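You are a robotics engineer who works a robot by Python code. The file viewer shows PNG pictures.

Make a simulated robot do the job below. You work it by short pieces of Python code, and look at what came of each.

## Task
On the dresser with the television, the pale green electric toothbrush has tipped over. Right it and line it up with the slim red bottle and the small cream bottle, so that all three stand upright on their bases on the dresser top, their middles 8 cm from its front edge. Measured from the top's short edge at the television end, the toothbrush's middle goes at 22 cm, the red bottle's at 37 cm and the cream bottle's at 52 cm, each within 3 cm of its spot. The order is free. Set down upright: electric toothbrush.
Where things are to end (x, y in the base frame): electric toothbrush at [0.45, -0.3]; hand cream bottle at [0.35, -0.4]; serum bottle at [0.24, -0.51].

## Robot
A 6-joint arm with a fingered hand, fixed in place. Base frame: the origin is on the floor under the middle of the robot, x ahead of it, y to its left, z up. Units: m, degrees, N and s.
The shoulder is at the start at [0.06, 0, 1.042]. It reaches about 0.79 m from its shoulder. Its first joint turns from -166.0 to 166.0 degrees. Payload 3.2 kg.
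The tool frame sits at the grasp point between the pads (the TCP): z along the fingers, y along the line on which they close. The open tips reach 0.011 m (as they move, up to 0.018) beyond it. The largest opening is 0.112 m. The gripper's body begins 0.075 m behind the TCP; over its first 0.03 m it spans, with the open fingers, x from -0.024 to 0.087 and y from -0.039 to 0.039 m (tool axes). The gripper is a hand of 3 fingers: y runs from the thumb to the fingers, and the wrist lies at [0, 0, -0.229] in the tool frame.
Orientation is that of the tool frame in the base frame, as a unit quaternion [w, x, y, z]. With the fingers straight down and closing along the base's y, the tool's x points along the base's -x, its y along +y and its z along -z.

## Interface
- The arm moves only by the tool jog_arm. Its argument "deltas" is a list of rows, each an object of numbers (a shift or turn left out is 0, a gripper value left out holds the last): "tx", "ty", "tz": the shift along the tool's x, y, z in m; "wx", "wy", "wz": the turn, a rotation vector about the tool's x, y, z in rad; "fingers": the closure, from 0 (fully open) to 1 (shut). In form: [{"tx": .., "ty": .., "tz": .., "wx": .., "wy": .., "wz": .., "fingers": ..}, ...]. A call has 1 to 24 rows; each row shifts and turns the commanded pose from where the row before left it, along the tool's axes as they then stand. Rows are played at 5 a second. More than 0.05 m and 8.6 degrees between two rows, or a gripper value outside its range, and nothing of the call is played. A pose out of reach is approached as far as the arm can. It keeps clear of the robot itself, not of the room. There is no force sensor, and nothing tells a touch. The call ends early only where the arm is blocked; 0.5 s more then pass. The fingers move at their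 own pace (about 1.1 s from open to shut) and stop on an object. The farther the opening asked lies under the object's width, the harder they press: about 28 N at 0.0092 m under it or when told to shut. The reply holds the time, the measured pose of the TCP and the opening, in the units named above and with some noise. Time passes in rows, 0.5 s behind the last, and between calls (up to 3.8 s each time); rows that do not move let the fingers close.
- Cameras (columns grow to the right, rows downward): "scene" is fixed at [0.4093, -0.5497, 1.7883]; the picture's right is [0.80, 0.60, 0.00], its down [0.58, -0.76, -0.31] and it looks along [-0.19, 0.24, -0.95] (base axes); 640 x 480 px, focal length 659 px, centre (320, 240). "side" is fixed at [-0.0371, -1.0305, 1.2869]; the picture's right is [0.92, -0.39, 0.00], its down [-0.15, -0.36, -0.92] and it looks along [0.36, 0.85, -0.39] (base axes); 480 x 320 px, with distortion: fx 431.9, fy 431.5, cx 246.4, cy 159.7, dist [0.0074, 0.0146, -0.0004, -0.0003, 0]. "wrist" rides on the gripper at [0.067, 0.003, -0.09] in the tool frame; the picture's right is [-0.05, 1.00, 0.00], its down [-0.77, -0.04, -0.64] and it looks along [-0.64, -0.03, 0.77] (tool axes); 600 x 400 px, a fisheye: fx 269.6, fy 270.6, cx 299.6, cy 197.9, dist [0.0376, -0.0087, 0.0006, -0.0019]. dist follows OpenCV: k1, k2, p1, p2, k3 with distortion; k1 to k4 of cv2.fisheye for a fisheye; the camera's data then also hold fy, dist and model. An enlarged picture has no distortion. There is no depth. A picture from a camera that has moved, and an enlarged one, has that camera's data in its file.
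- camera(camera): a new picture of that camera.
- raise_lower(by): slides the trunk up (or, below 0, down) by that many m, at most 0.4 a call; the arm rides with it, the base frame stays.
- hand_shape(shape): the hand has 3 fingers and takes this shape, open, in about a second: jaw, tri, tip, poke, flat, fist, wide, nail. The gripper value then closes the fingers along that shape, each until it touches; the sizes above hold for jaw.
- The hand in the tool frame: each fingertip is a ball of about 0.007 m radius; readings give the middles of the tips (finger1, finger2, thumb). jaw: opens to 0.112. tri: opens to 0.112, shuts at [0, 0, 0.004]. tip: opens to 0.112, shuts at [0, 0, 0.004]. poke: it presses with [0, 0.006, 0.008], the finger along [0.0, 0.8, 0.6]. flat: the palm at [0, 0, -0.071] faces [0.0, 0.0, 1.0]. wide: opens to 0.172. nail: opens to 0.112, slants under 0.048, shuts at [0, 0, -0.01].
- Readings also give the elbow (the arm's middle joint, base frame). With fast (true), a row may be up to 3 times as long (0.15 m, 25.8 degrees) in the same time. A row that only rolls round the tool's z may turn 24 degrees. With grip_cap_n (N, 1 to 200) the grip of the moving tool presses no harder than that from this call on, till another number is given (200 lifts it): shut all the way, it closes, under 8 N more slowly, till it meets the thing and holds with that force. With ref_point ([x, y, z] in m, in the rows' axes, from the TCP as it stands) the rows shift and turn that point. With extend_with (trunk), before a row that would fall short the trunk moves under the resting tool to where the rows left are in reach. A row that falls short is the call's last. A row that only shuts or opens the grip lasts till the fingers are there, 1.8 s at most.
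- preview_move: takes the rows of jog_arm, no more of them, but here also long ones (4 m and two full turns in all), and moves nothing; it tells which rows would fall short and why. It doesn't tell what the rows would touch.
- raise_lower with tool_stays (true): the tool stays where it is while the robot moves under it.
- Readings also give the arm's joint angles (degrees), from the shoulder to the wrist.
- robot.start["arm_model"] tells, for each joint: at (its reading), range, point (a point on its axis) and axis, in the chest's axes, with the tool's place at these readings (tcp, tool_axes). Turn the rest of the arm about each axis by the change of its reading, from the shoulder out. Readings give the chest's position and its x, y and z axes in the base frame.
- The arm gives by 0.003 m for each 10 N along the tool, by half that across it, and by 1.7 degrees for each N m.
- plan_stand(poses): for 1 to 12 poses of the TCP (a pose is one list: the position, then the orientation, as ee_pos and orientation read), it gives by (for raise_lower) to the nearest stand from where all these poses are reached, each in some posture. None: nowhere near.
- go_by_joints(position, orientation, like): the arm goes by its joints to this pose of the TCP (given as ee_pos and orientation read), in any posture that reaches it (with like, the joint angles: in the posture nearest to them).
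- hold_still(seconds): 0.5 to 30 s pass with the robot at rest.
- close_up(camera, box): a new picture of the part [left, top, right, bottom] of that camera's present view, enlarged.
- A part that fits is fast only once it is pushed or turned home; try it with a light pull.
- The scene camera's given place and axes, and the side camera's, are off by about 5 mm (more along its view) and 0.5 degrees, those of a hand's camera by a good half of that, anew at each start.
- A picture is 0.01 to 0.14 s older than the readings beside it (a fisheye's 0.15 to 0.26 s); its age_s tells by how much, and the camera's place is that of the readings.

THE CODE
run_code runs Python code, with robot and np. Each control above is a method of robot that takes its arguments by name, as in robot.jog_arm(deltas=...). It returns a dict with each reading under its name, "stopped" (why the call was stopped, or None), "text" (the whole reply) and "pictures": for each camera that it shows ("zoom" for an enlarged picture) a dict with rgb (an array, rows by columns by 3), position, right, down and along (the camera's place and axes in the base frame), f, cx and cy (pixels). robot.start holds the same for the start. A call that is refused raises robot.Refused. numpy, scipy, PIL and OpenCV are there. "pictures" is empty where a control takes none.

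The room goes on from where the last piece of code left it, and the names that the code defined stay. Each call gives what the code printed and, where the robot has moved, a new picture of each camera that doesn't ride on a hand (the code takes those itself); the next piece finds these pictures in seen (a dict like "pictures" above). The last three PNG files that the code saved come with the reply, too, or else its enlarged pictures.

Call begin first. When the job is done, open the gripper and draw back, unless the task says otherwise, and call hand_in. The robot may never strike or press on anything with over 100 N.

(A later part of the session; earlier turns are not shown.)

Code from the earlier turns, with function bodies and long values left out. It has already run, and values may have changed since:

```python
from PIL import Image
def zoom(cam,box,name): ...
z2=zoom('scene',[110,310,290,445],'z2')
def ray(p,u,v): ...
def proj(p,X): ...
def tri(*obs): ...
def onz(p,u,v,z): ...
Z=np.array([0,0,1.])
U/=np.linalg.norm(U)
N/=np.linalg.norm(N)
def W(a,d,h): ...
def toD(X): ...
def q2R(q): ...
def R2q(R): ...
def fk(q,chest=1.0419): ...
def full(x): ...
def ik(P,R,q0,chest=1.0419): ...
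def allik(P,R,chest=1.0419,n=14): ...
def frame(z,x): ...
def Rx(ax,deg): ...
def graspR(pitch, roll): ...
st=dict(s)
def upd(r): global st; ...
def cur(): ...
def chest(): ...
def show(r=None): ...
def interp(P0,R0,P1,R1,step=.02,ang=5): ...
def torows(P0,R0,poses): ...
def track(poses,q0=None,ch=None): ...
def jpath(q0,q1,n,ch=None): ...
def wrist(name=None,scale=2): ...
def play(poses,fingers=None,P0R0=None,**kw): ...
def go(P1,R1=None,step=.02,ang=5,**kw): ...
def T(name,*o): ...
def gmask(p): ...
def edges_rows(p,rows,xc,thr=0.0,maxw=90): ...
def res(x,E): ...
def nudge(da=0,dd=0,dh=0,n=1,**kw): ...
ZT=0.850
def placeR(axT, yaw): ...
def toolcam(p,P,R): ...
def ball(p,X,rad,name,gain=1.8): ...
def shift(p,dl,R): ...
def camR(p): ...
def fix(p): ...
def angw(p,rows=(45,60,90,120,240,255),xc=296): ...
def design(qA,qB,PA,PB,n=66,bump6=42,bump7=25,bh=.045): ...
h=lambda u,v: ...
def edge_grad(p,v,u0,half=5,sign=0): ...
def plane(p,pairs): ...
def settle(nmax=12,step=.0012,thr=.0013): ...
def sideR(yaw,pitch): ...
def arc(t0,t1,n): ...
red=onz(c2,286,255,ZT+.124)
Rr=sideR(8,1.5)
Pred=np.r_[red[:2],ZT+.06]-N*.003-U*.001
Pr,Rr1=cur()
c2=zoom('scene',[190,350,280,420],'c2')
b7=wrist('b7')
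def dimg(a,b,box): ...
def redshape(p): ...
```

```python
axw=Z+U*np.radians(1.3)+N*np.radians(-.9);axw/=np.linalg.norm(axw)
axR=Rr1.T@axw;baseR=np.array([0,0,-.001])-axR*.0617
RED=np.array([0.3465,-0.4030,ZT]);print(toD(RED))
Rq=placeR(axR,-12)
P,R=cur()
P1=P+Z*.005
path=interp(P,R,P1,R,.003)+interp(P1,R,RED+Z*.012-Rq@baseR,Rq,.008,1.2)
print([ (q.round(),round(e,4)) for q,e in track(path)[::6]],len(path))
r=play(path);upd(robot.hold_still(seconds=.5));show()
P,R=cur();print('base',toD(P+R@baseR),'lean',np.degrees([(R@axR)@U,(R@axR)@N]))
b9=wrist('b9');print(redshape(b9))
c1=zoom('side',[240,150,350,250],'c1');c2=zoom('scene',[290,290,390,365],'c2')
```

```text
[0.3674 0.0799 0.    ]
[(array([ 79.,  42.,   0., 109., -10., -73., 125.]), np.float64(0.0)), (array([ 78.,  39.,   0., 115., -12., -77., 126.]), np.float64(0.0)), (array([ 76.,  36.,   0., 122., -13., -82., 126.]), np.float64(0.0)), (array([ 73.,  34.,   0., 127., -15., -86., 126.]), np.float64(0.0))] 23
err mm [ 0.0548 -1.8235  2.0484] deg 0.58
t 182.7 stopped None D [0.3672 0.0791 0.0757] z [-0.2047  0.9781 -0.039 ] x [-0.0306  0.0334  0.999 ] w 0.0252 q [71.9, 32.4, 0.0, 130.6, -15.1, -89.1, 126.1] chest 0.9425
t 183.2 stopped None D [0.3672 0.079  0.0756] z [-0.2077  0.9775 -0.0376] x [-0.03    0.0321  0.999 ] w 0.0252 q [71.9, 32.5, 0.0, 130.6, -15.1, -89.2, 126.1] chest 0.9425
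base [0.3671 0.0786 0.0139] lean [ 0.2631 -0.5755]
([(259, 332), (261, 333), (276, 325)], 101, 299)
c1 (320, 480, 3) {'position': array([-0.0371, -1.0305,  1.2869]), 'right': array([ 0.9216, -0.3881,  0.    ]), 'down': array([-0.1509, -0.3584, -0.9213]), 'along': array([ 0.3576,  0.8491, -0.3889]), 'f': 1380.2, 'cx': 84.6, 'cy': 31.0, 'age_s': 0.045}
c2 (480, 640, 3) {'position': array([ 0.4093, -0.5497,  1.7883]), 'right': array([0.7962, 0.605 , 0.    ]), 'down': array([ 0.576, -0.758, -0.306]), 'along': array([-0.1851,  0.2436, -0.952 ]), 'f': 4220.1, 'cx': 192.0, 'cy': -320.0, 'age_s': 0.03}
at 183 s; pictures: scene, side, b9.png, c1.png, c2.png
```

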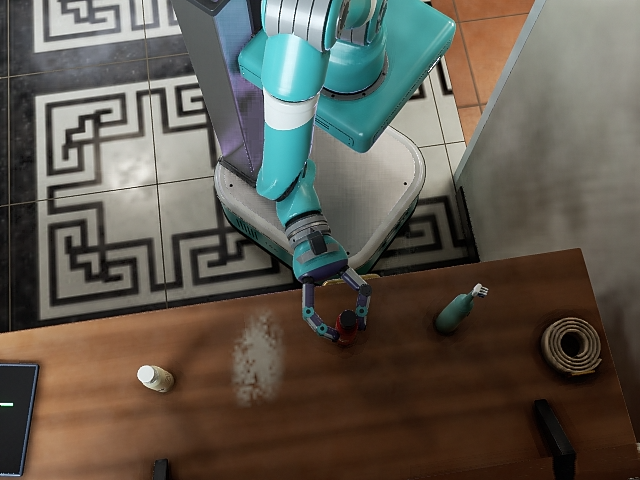

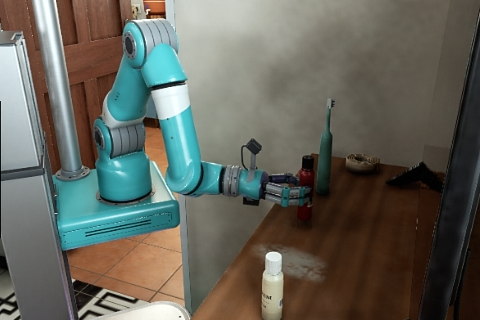

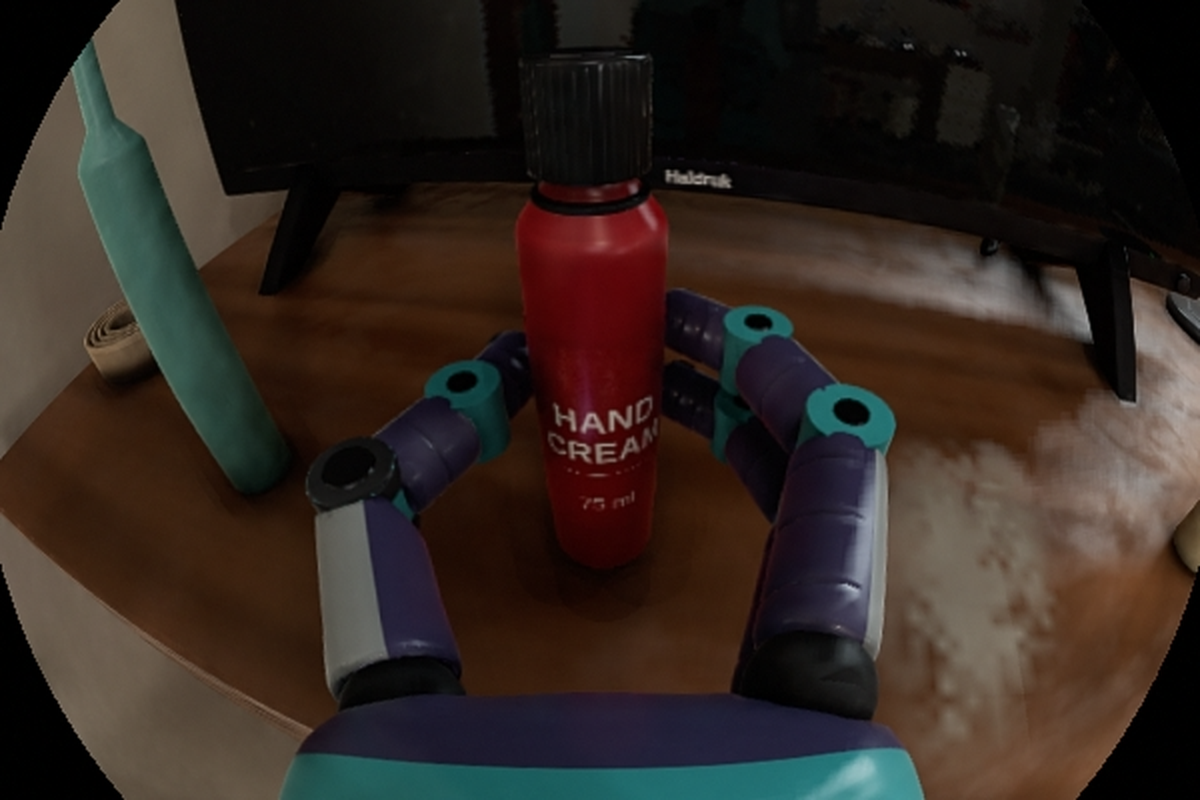

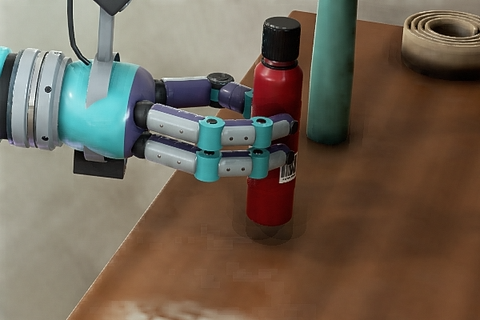

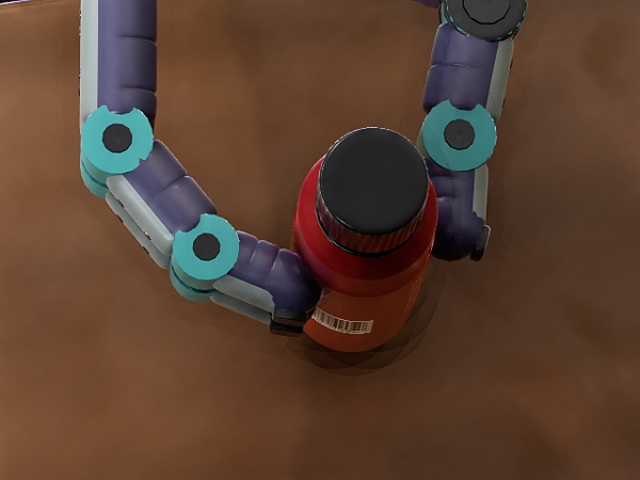

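```python
nudge(dh=-.0095,n=4)
ok=settle(8);P,R=cur();print(ok,'base',toD(P+R@baseR),'lean',np.degrees([(R@axR)@U,(R@axR)@N]))
if ok and abs(toD(P+R@baseR)[2])<.0025:
    nudge(dh=.001)
    r=upd(robot.jog_arm(deltas=[{'fingers':f} for f in (.78,.745,.71,.66,.58,.48,.38)]));show()
    upd(robot.hold_still(seconds=1.5))
b10=wrist('b10');c1=zoom('side',[240,150,350,250],'c1')
```

```text
t 184.3 stopped None D [0.3701 0.0796 0.0636] z [-0.2077  0.9775 -0.0376] x [-0.03    0.0321  0.999 ] w 0.0252 q [71.8, 34.5, 0.0, 130.4, -14.0, -91.0, 125.5] chest 0.9425
cmd 0.0625 meas 0.0638 pitch -0.06 0.0252 [71.9, 34.7, 0.0, 130.4, -14.0, -91.2, 125.5]
cmd 0.0613 meas 0.0627 pitch -0.08 0.0252 [71.9, 35.0, 0.0, 130.4, -13.8, -91.4, 125.4]
True base [0.3684 0.0792 0.001 ] lean [ 0.3329 -0.5392]
t 187.4 stopped None D [0.3662 0.0793 0.063 ] z [-0.2095  0.9771 -0.0367] x [-0.0281  0.0315  0.9991] w 0.0252 q [71.7, 34.8, 0.0, 130.4, -13.7, -91.2, 125.4] chest 0.9425
t 190.6 stopped None D [0.3663 0.0792 0.0631] z [-0.2081  0.9773 -0.039 ] x [-0.0306  0.0333  0.999 ] w 0.0665 q [71.7, 34.8, 0.0, 130.4, -13.8, -91.2, 125.4] chest 0.9425
c1 (320, 480, 3) {'position': array([-0.0371, -1.0305,  1.2869]), 'right': array([ 0.9216, -0.3881,  0.    ]), 'down': array([-0.1509, -0.3584, -0.9213]), 'along': array([ 0.3576,  0.8491, -0.3889]), 'f': 1380.2, 'cx': 84.6, 'cy': 31.0, 'age_s': 0.038}
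at 192 s; pictures: scene, side, b10.png, c1.png
```

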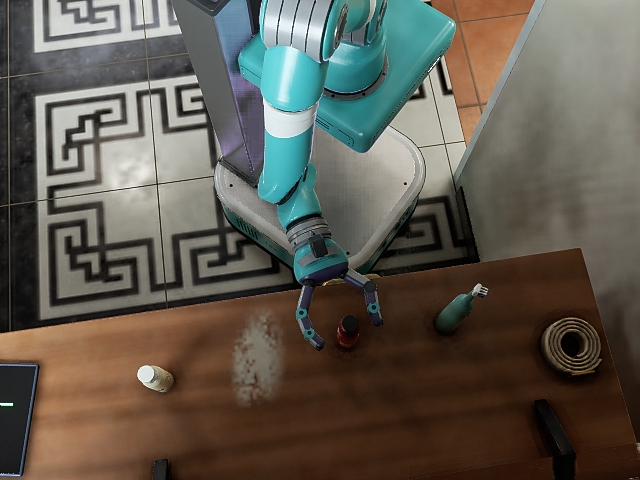

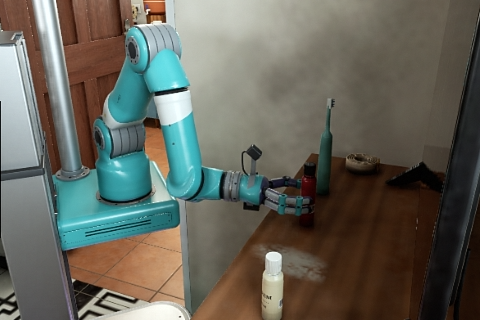

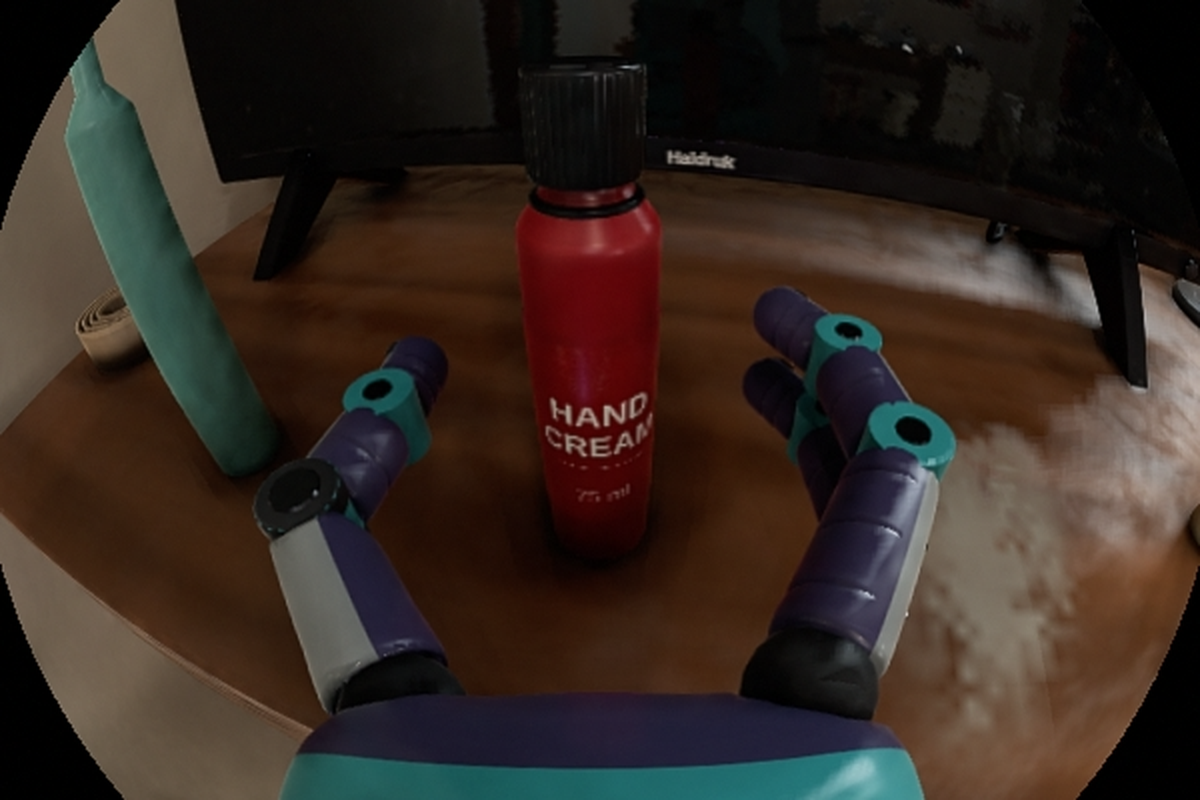

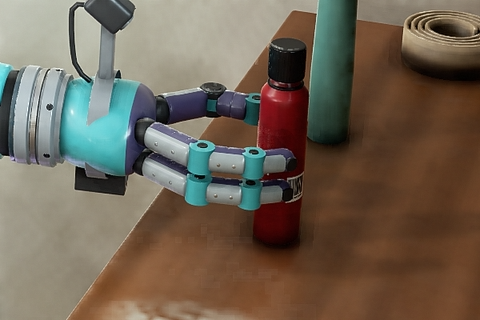

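```python
P,R=cur()
P1=P-R[:,2]*.055+Z*.004
Rc=sideR(6,1.5)
Pc=W(.631,.0986,.05)
P2=Pc-Rc[:,2]*.065+Z*.008
path=interp(P,R,P1,R,.008)+interp(P1,R,P2,Rc,.015,2)
print([(q.round(),round(e,4)) for q,e in track(path)[::4]],len(path))
r=play(path);upd(robot.hold_still(seconds=.5));show()
d1=wrist('d1');dz1=zoom('wrist',[200,20,400,240],'dz1')
```

```text
[(array([ 73.,  34.,   0., 132., -14., -92., 125.]), np.float64(0.0)), (array([ 77.,  32.,   0., 138., -16., -96., 125.]), np.float64(0.0)), (array([ 83.,  32.,   0., 137., -20., -97., 127.]), np.float64(0.0)), (array([ 89.,  34.,   0., 131., -24., -94., 129.]), np.float64(0.0)), (array([ 94.,  38.,   0., 123., -27., -91., 132.]), np.float64(0.0)), (array([ 98.,  41.,   0., 114., -29., -88., 135.]), np.float64(0.0))] 24
err mm [1.9579 0.136  0.5985] deg 0.56
t 197.4 stopped None D [0.6262 0.0341 0.0603] z [ 0.0983  0.9946 -0.033 ] x [0.0004 0.0331 0.9995] w 0.0668 q [100.9, 44.5, 0.0, 106.2, -31.5, -83.4, 137.6] chest 0.9425
t 197.9 stopped None D [0.626  0.0342 0.0601] z [ 0.1014  0.9943 -0.0317] x [0.0009 0.0318 0.9995] w 0.0668 q [100.8, 44.5, 0.0, 106.3, -31.4, -83.4, 137.6] chest 0.9425
dz1 (600, 600, 3) {'position': array([ 0.0739, -0.4916,  0.9811]), 'right': array([-0.7655, -0.642 , -0.0433]), 'down': array([-0.4004,  0.5279, -0.749 ]), 'along': array([ 0.5037, -0.556 , -0.6611]), 'f': 623.9, 'cx': 298.6, 'cy': 497.7, 'age_s': 0.196}
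at 198 s; pictures: scene, side, d1.png, dz1.png
```

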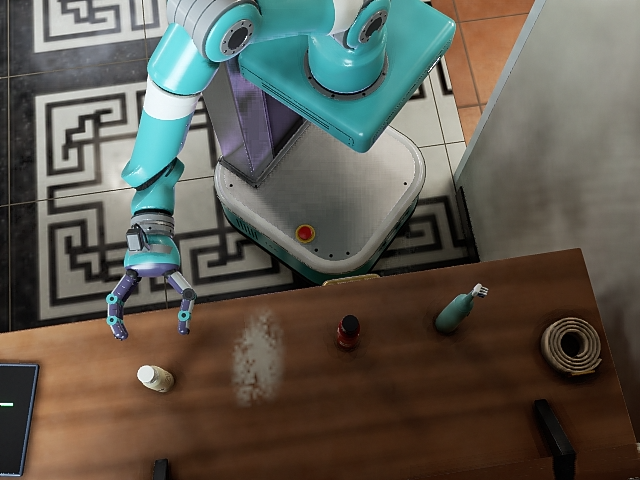

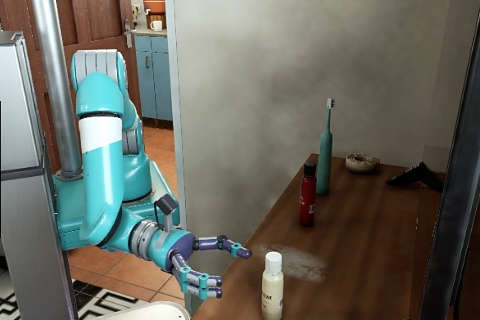

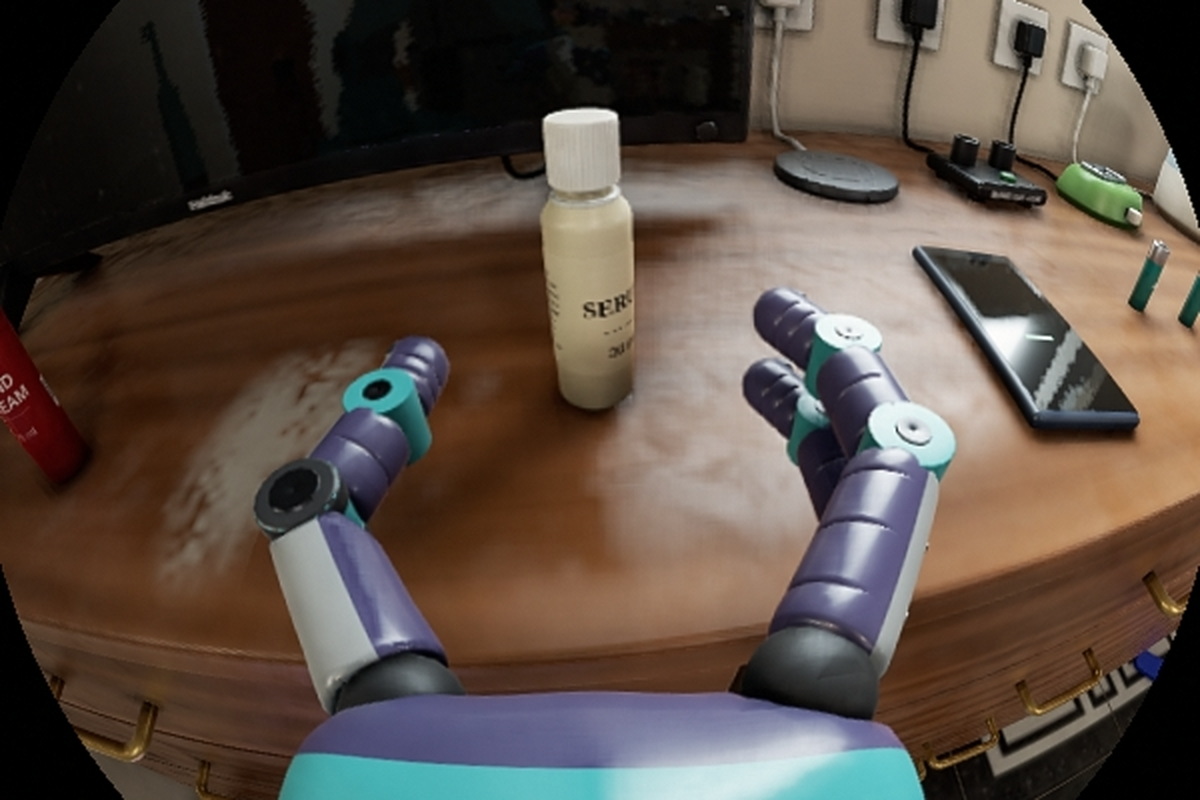

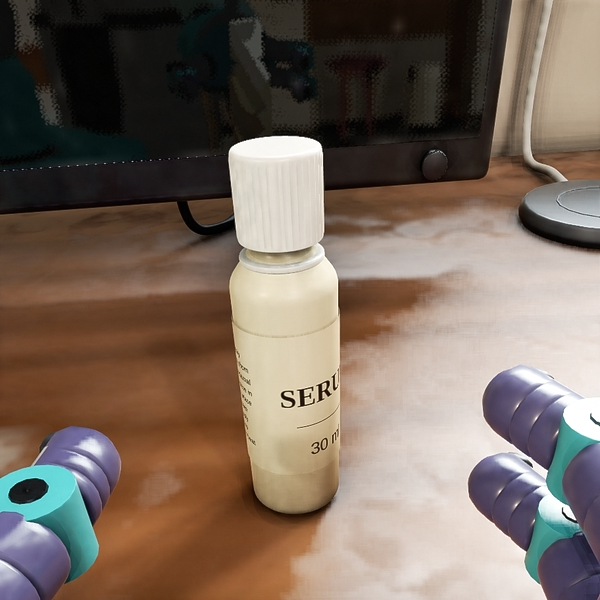

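```python
crm=T('creamcap',(z2,127,226),(fix(dz1),275.5,147))
def atd(p,u,v,X):
    o,d=ray(p,u,v);n=np.r_[(X-o)[:2],0];n/=np.linalg.norm(n);return o+d*((X-o)@n)/(d@n)
l=atd(fix(dz1),230,288,crm);r_=atd(fix(dz1),339,284,crm);print('shoulder',toD(l),toD(r_),np.linalg.norm(l-r_))
Pc=np.r_[crm[:2],ZT+.049]-N*.003-U*.001
r=upd(robot.jog_arm(deltas=[{'fingers':.48}]))
r=go(Pc+Rc[:,2]*.0005,Rc,step=.006,ang=1)
upd(robot.hold_still(seconds=.5));show();print(st['fingertips'])
c2=zoom('scene',[110,340,200,410],'c2')
Image.fromarray(c2['rgb']).resize((1280,960),Image.LANCZOS).save('c2.png')
d2=wrist('d2');c1=zoom('side',[170,215,310,320],'c1')
```

```text
creamcap [0.6308 0.1023 0.0997] [0.1379 0.1379]
shoulder [0.6165 0.1031 0.0673] [0.6453 0.1014 0.0666] 0.02879917543562923
err mm [0.1352 0.2229 1.2131] deg 0.35
t 201.7 stopped None D [0.63   0.1    0.0502] z [ 0.1058  0.9941 -0.0245] x [0.0082 0.0238 0.9997] w 0.0582 q [93.8, 51.7, 0.0, 93.3, -28.7, -75.7, 137.6] chest 0.9425
t 202.2 stopped None D [0.6302 0.0998 0.0505] z [ 0.1071  0.994  -0.0239] x [0.0069 0.0233 0.9997] w 0.0582 q [93.9, 51.6, 0.0, 93.3, -28.7, -75.8, 137.6] chest 0.9425
[[0.0102, 0.036, 0.0041], [-0.0102, 0.0362, 0.0041], [-0.0005, -0.0373, 0.0031]]
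c2 (480, 640, 3) {'position': array([ 0.4093, -0.5497,  1.7883]), 'right': array([0.7962, 0.605 , 0.    ]), 'down': array([ 0.576, -0.758, -0.306]), 'along': array([-0.1851,  0.2436, -0.952 ]), 'f': 4521.6, 'cx': 1451.4, 'cy': -685.7, 'age_s': 0.024}
c1 (320, 480, 3) {'position': array([-0.0371, -1.0305,  1.2869]), 'right': array([ 0.9216, -0.3881,  0.    ]), 'down': array([-0.1509, -0.3584, -0.9213]), 'along': array([ 0.3576,  0.8491, -0.3889]), 'f': 1316.8, 'cx': 259.3, 'cy': -168.8, 'age_s': 0.038}
at 202 s; pictures: scene, side, c2.png, d2.png, c1.png
```

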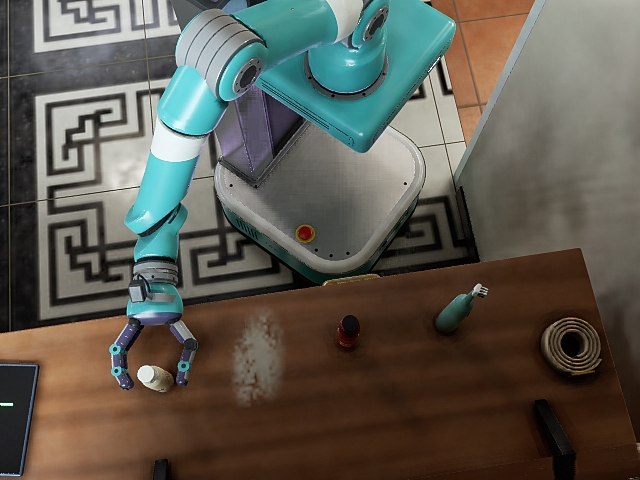

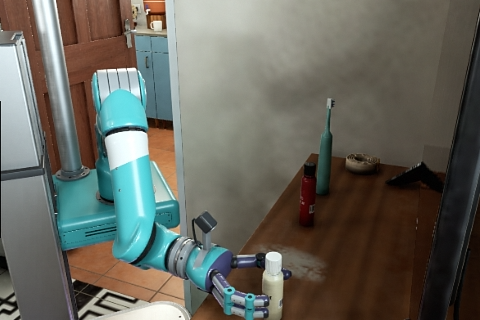

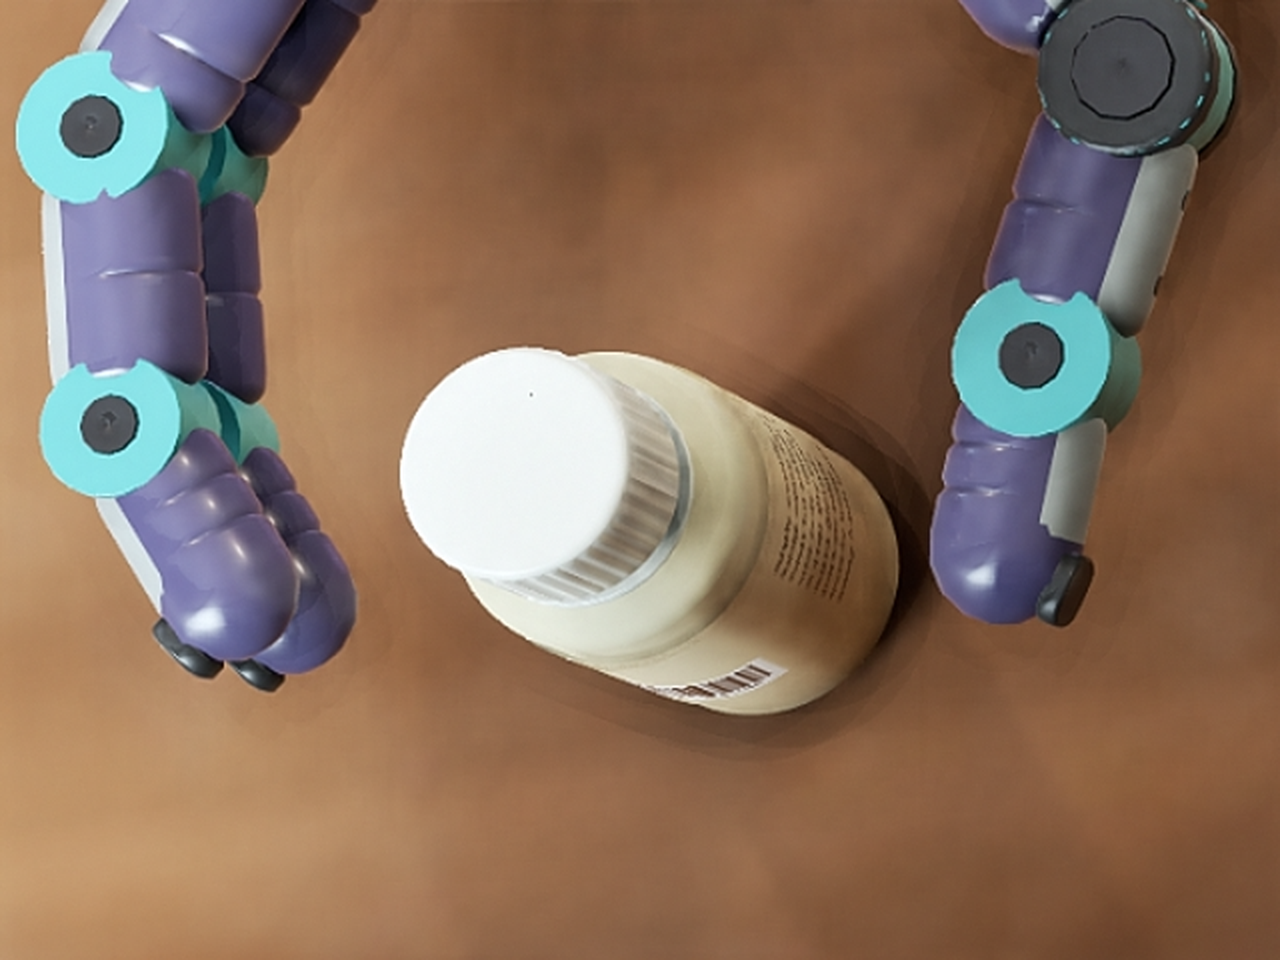

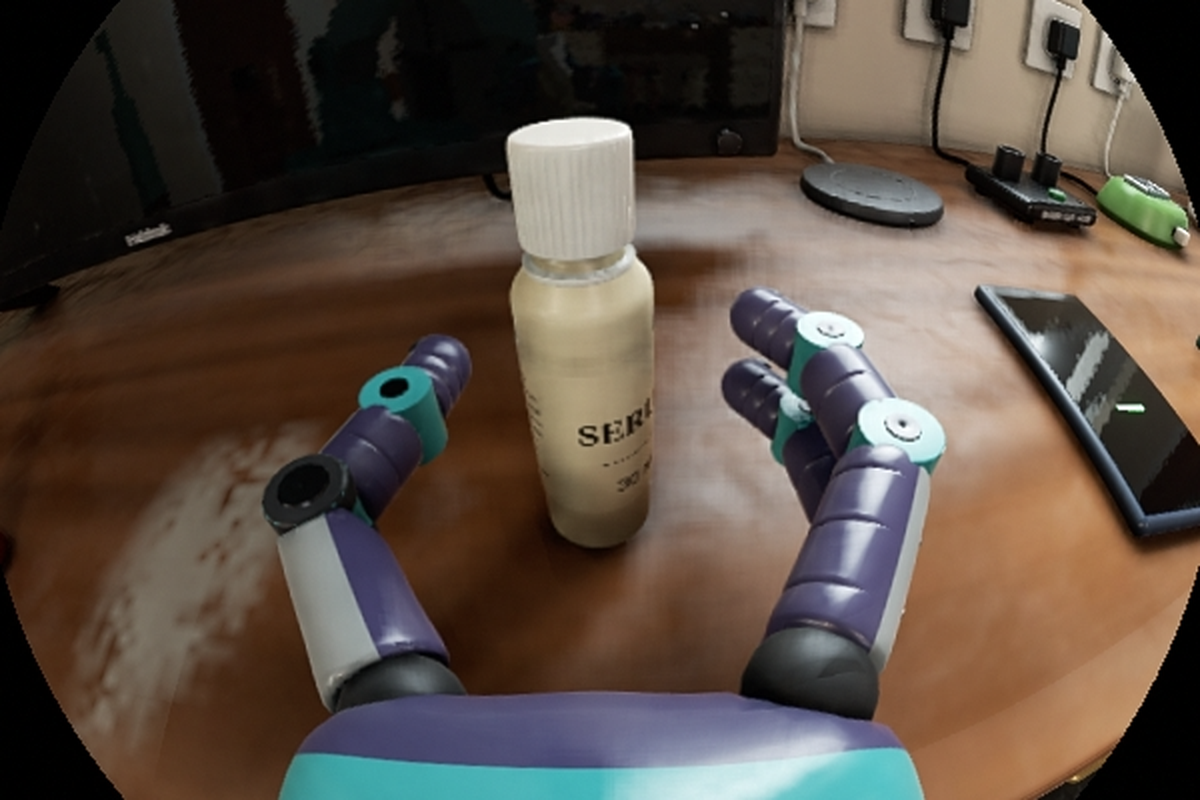

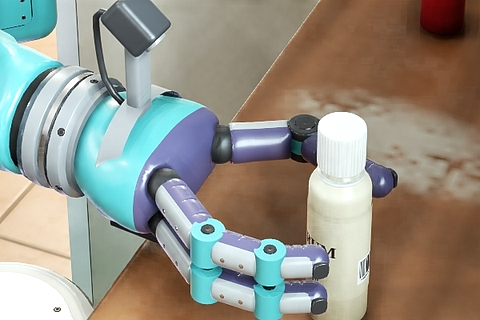

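```python
nudge(da=-.001,dd=-.001,dh=-.002)
r=upd(robot.jog_arm(deltas=[{'fingers':f} for f in (.58,.65,.70)],grip_cap_n=7));show()
r=upd(robot.jog_arm(deltas=[{'fingers':f} for f in (.74,.78,.81)]+[{}],grip_cap_n=7));show();print(st['fingertips'])
for i in range(2):
    upd(robot.hold_still(seconds=1.5));print(st['gripper_width'],st['fingertips'])
Pc1,Rc1=cur()
c2=zoom('scene',[110,340,200,410],'c2')
d3=wrist('d3')
```

```text
t 202.6 stopped None D [0.6309 0.0978 0.0478] z [ 0.1077  0.9939 -0.0227] x [0.0074 0.022  0.9997] w 0.0582 q [93.8, 51.8, 0.0, 93.7, -28.3, -76.1, 137.3] chest 0.9425
t 204.7 stopped None D [0.6308 0.0978 0.0477] z [ 0.1089  0.9937 -0.0258] x [0.0078 0.0251 0.9997] w 0.0333 q [93.9, 51.8, 0.0, 93.7, -28.3, -76.1, 137.3] chest 0.9425
t 206.2 stopped None D [0.6308 0.0977 0.0477] z [ 0.1077  0.9939 -0.0227] x [0.0074 0.022  0.9997] w 0.0245 q [93.9, 51.8, 0.0, 93.7, -28.3, -76.1, 137.3] chest 0.9425
[[0.0094, 0.0191, 0.0039], [-0.0097, 0.0193, 0.004], [-0.0008, -0.0173, 0.0024]]
0.0243 [[0.0094, 0.0191, 0.0039], [-0.0097, 0.0193, 0.004], [-0.0008, -0.0173, 0.0024]]
0.0243 [[0.0094, 0.0191, 0.0039], [-0.0097, 0.0193, 0.004], [-0.0008, -0.0173, 0.0024]]
c2 (480, 640, 3) {'position': array([ 0.4093, -0.5497,  1.7883]), 'right': array([0.7962, 0.605 , 0.    ]), 'down': array([ 0.576, -0.758, -0.306]), 'along': array([-0.1851,  0.2436, -0.952 ]), 'f': 4521.6, 'cx': 1451.4, 'cy': -685.7, 'age_s': 0.042}
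at 209 s; pictures: scene, side, c2.png, d3.png
```

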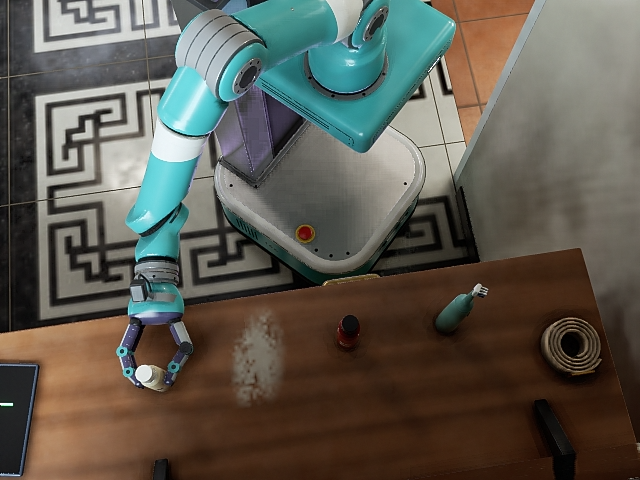

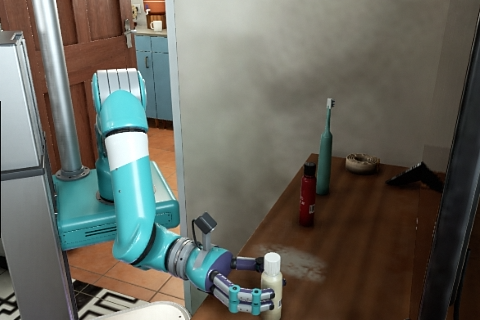

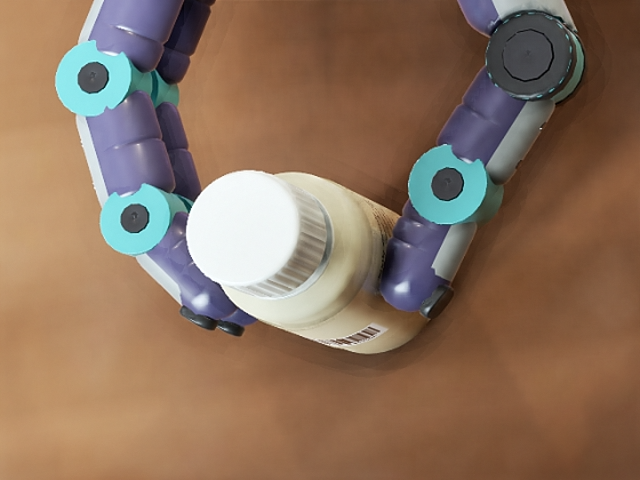

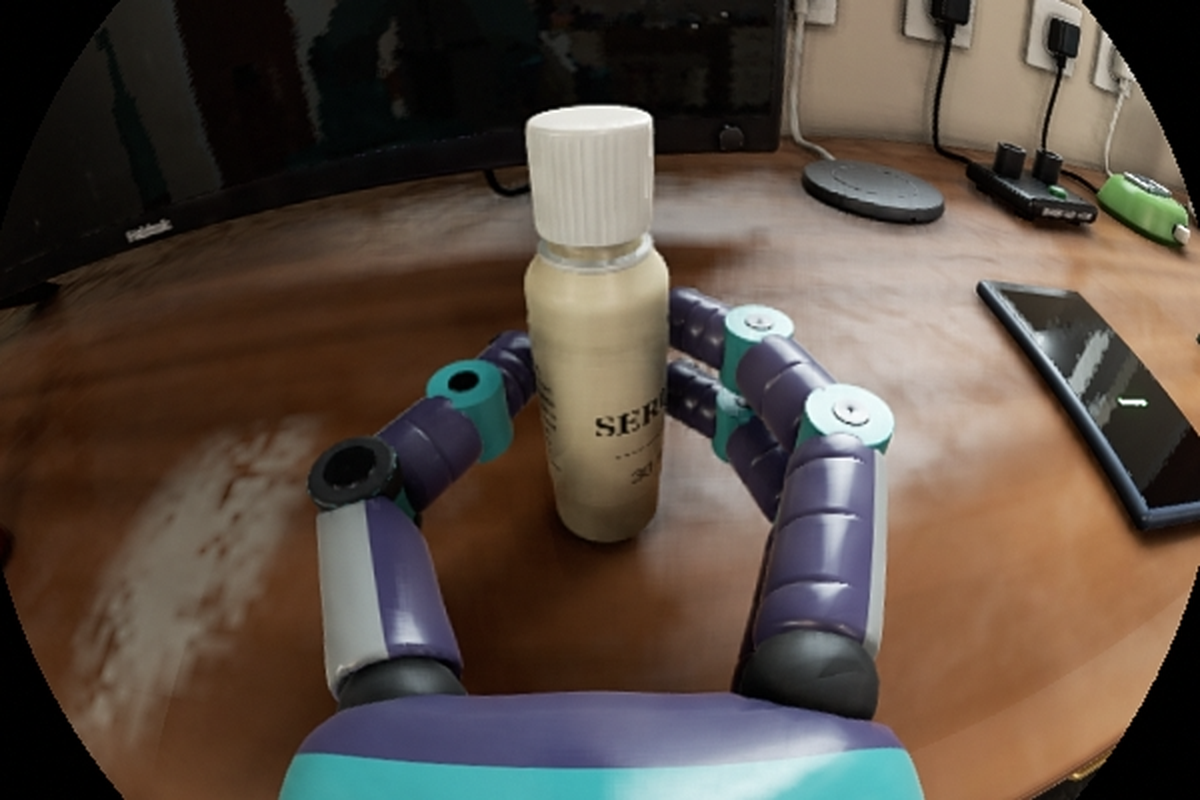

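```python
nudge(dh=.008,n=4)
ws=[]
for i in range(2):
    upd(robot.hold_still(seconds=1.5));ws.append(st['gripper_width'])
d4=wrist()
df=np.abs(d4['rgb'][60:250,275:320].astype(float)-d3['rgb'][60:250,275:320]).mean();print(ws,df)
axw=Z+U*np.radians(1.0)+N*np.radians(-.4);axw/=np.linalg.norm(axw)
axC=Rc1.T@axw;baseC=np.array([0,.001,.0])-axC*.0477
CRM=np.array([0.2400,-0.5102,ZT]);print(toD(CRM))
Rq=placeR(axC,0)
if min(ws)>.023 and df<12:
    P,R=cur();P1=P+Z*.004
    path=interp(P,R,P1,R,.003)+interp(P1,R,CRM+Z*.012-Rq@baseC,Rq,.007,1.2)
    r=play(path);upd(robot.hold_still(seconds=.5));show()
P,R=cur();print('base',toD(P+R@baseC),'lean',np.degrees([(R@axC)@U,(R@axC)@N]))
d5=wrist('d5');c1=zoom('side',[200,190,330,300],'c1')
```

```text
t 210.3 stopped None D [0.6292 0.0992 0.0553] z [ 0.1058  0.9941 -0.0245] x [0.0082 0.0238 0.9997] w 0.0243 q [93.7, 50.6, 0.0, 93.8, -29.0, -75.2, 137.9] chest 0.9425
[0.0243, 0.0243] 8.59270955165692
[0.5185 0.0784 0.    ]
err mm [ 0.87    0.8507 -0.1869] deg 0.07
t 217.4 stopped None D [0.5184 0.0792 0.0595] z [-0.0002  0.9996 -0.0278] x [-0.0143  0.0278  0.9995] w 0.0236 q [87.2, 41.0, 0.0, 116.4, -20.9, -85.7, 130.1] chest 0.9425
t 217.9 stopped None D [0.5187 0.0793 0.0595] z [-0.002   0.9997 -0.0259] x [-0.0151  0.0259  0.9996] w 0.0236 q [87.3, 41.0, 0.0, 116.3, -21.0, -85.7, 130.1] chest 0.9425
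base [0.5197 0.0794 0.0118] lean [-0.111  -0.1032]
c1 (320, 480, 3) {'position': array([-0.0371, -1.0305,  1.2869]), 'right': array([ 0.9216, -0.3881,  0.    ]), 'down': array([-0.1509, -0.3584, -0.9213]), 'along': array([ 0.3576,  0.8491, -0.3889]), 'f': 1256.2, 'cx': 185.8, 'cy': -88.3, 'age_s': 0.019}
at 218 s; pictures: scene, side, d5.png, c1.png
```

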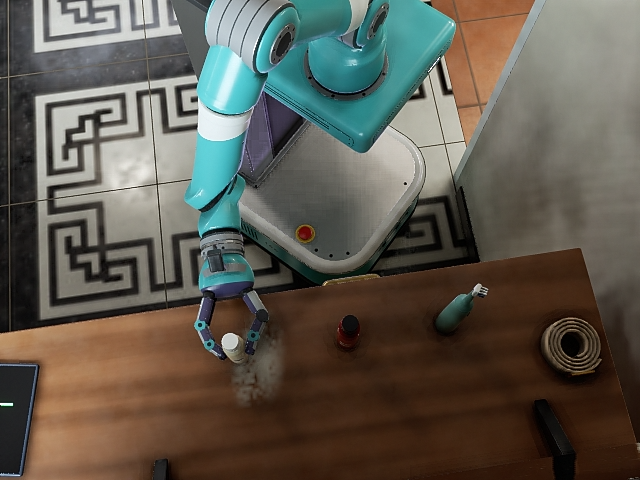

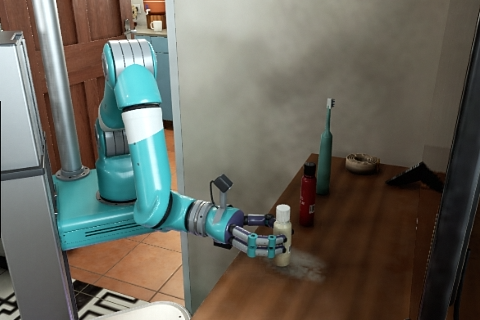

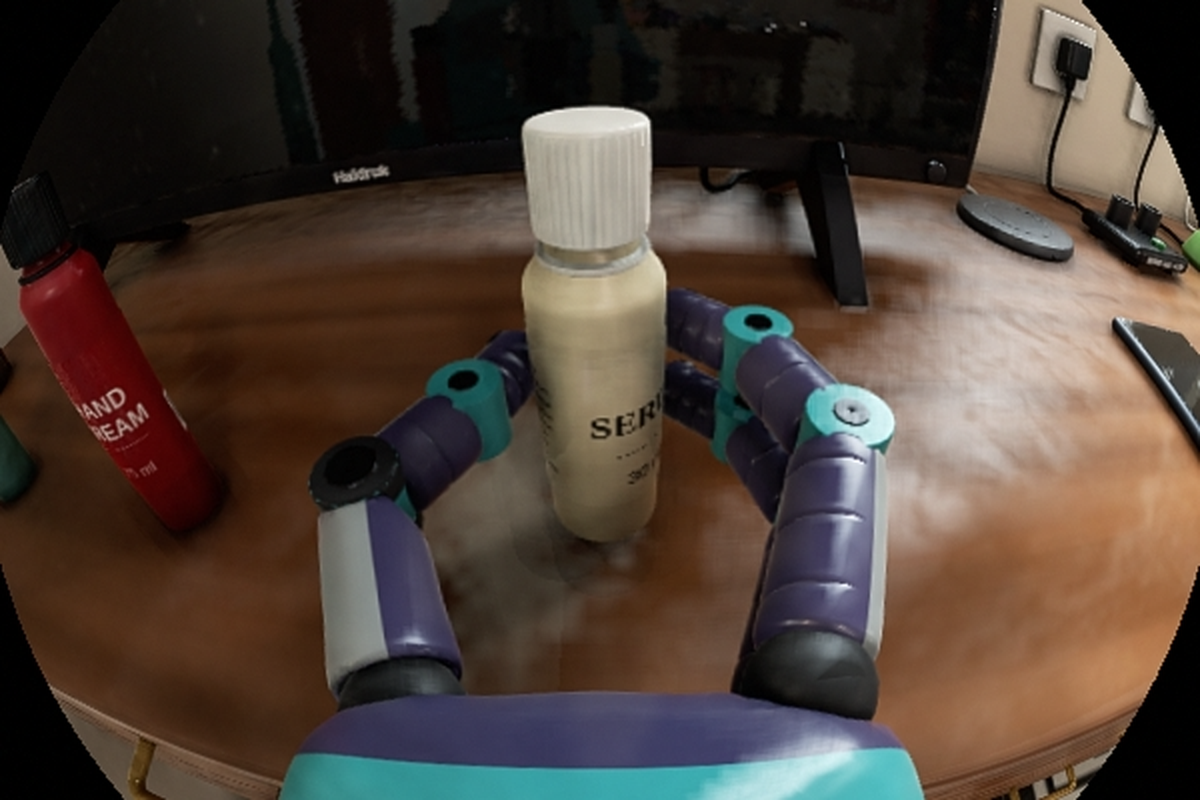

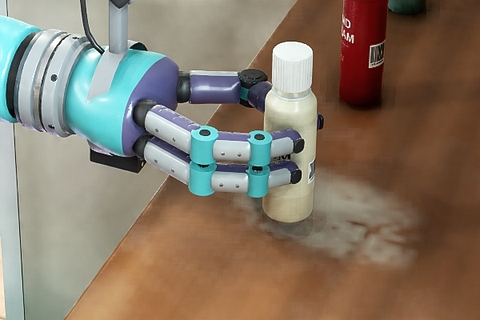

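```python
nudge(dh=-.008,n=4)
ok=settle(7,thr=.0018);P,R=cur();print(ok,'base',toD(P+R@baseC),'lean',np.degrees([(R@axC)@U,(R@axC)@N]))
if ok and abs(toD(P+R@baseC)[2])<.002:
    nudge(dh=.001)
    r=upd(robot.jog_arm(deltas=[{'fingers':f} for f in (.78,.745,.71,.66,.58,.48,.38)]));show()
    upd(robot.hold_still(seconds=1.5))
d6=wrist('d6');c1=zoom('side',[200,190,330,300],'c1')
```

```text
t 219.1 stopped None D [0.517  0.0796 0.0529] z [-0.002   0.9997 -0.0259] x [-0.0151  0.0259  0.9996] w 0.0236 q [87.2, 42.3, 0.0, 116.2, -20.2, -86.8, 129.6] chest 0.9425
cmd 0.0517 meas 0.0529 pitch 0.04 0.0236 [87.2, 42.3, 0.0, 116.2, -20.2, -86.8, 129.6]
cmd 0.0505 meas 0.0509 pitch -0.08 0.0236 [87.3, 42.6, 0.0, 116.2, -20.2, -87.1, 129.5]
cmd 0.0493 meas 0.0489 pitch 0.08 0.0236 [87.3, 42.8, 0.0, 116.2, -20.1, -87.3, 129.5]
cmd 0.0481 meas 0.0471 pitch 0.00 0.025 [87.2, 43.0, 0.0, 116.3, -19.8, -87.5, 129.3]
cmd 0.0469 meas 0.0469 pitch 0.11 0.0249 [87.2, 43.3, 0.0, 116.0, -19.8, -87.6, 129.3]
cmd 0.0457 meas 0.0465 pitch 0.21 0.0249 [87.2, 43.4, 0.0, 116.0, -19.7, -87.7, 129.2]
cmd 0.0445 meas 0.0453 pitch 0.17 0.0238 [87.2, 43.6, 0.0, 115.8, -19.6, -87.9, 129.2]
False base [ 0.5186  0.0793 -0.0024] lean [-0.3076 -0.2698]
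c1 (320, 480, 3) {'position': array([-0.0371, -1.0305,  1.2869]), 'right': array([ 0.9216, -0.3881,  0.    ]), 'down': array([-0.1509, -0.3584, -0.9213]), 'along': array([ 0.3576,  0.8491, -0.3889]), 'f': 1256.2, 'cx': 185.8, 'cy': -88.3, 'age_s': 0.037}
at 226 s; pictures: scene, side, d6.png, c1.png
```

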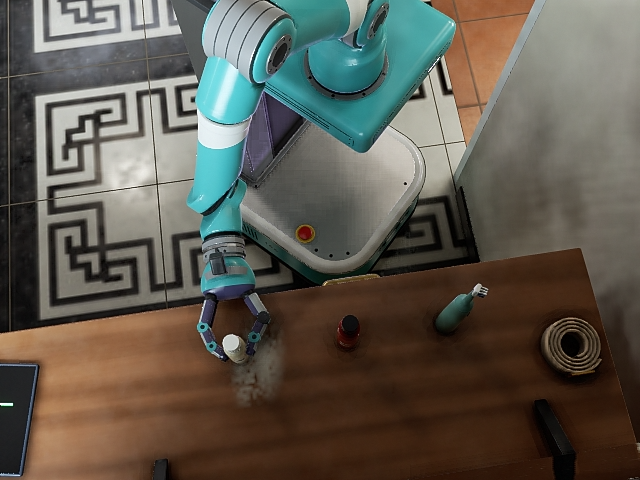

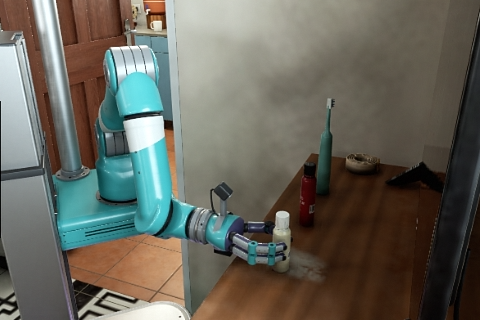

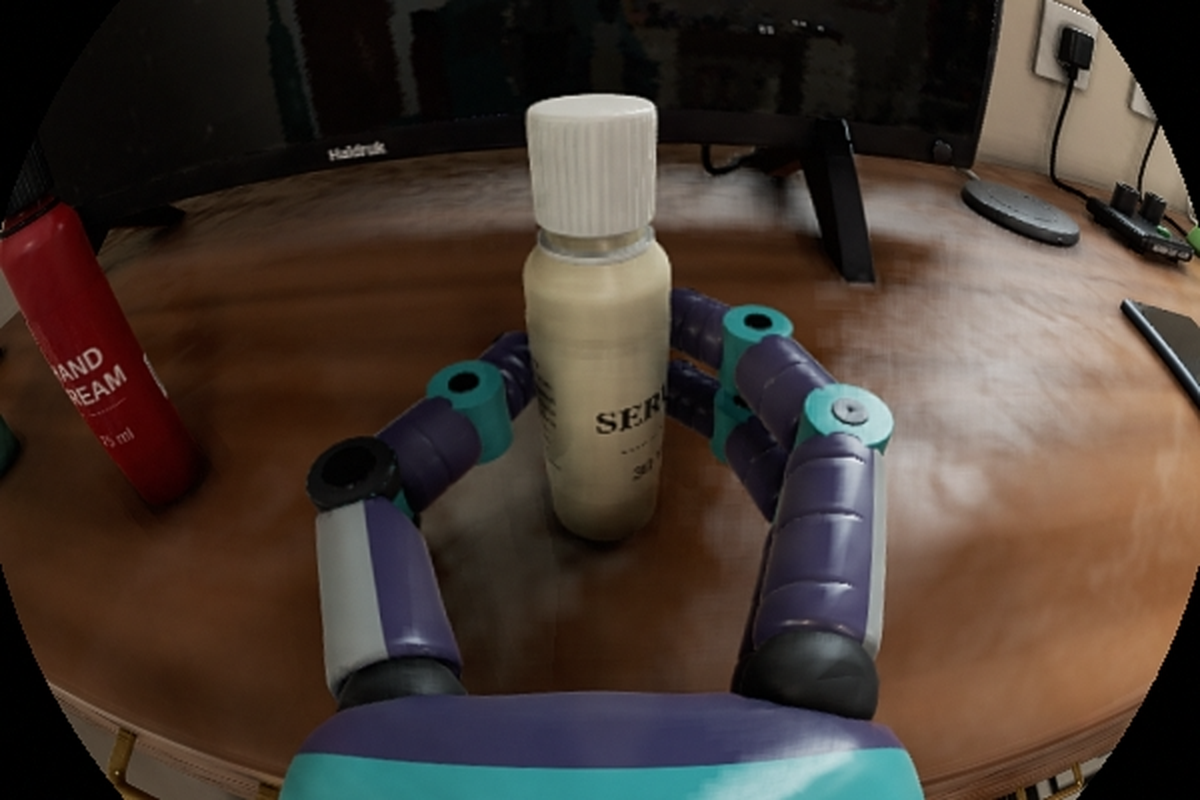

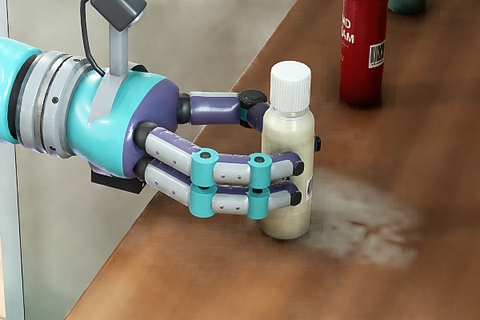

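```python
nudge(dh=.001)
r=upd(robot.jog_arm(deltas=[{'fingers':f} for f in (.775,.74,.705,.66,.58,.48,.38)]));show()
upd(robot.hold_still(seconds=1.5))
d7=wrist('d7');c1=zoom('side',[200,190,330,300],'c1')
```

```text
t 227.2 stopped None D [0.5174 0.0788 0.0456] z [-0.0033  0.9997 -0.0254] x [-0.0165  0.0254  0.9995] w 0.0237 q [87.3, 43.5, 0.0, 115.9, -19.7, -87.8, 129.2] chest 0.9425
t 230.3 stopped None D [0.5172 0.0794 0.0437] z [-0.0015  0.9997 -0.0246] x [-0.0146  0.0246  0.9996] w 0.0675 q [87.3, 43.6, 0.0, 116.0, -19.7, -87.8, 129.2] chest 0.9425
c1 (320, 480, 3) {'position': array([-0.0371, -1.0305,  1.2869]), 'right': array([ 0.9216, -0.3881,  0.    ]), 'down': array([-0.1509, -0.3584, -0.9213]), 'along': array([ 0.3576,  0.8491, -0.3889]), 'f': 1256.2, 'cx': 185.8, 'cy': -88.3, 'age_s': 0.032}
at 232 s; pictures: scene, side, d7.png, c1.png
```

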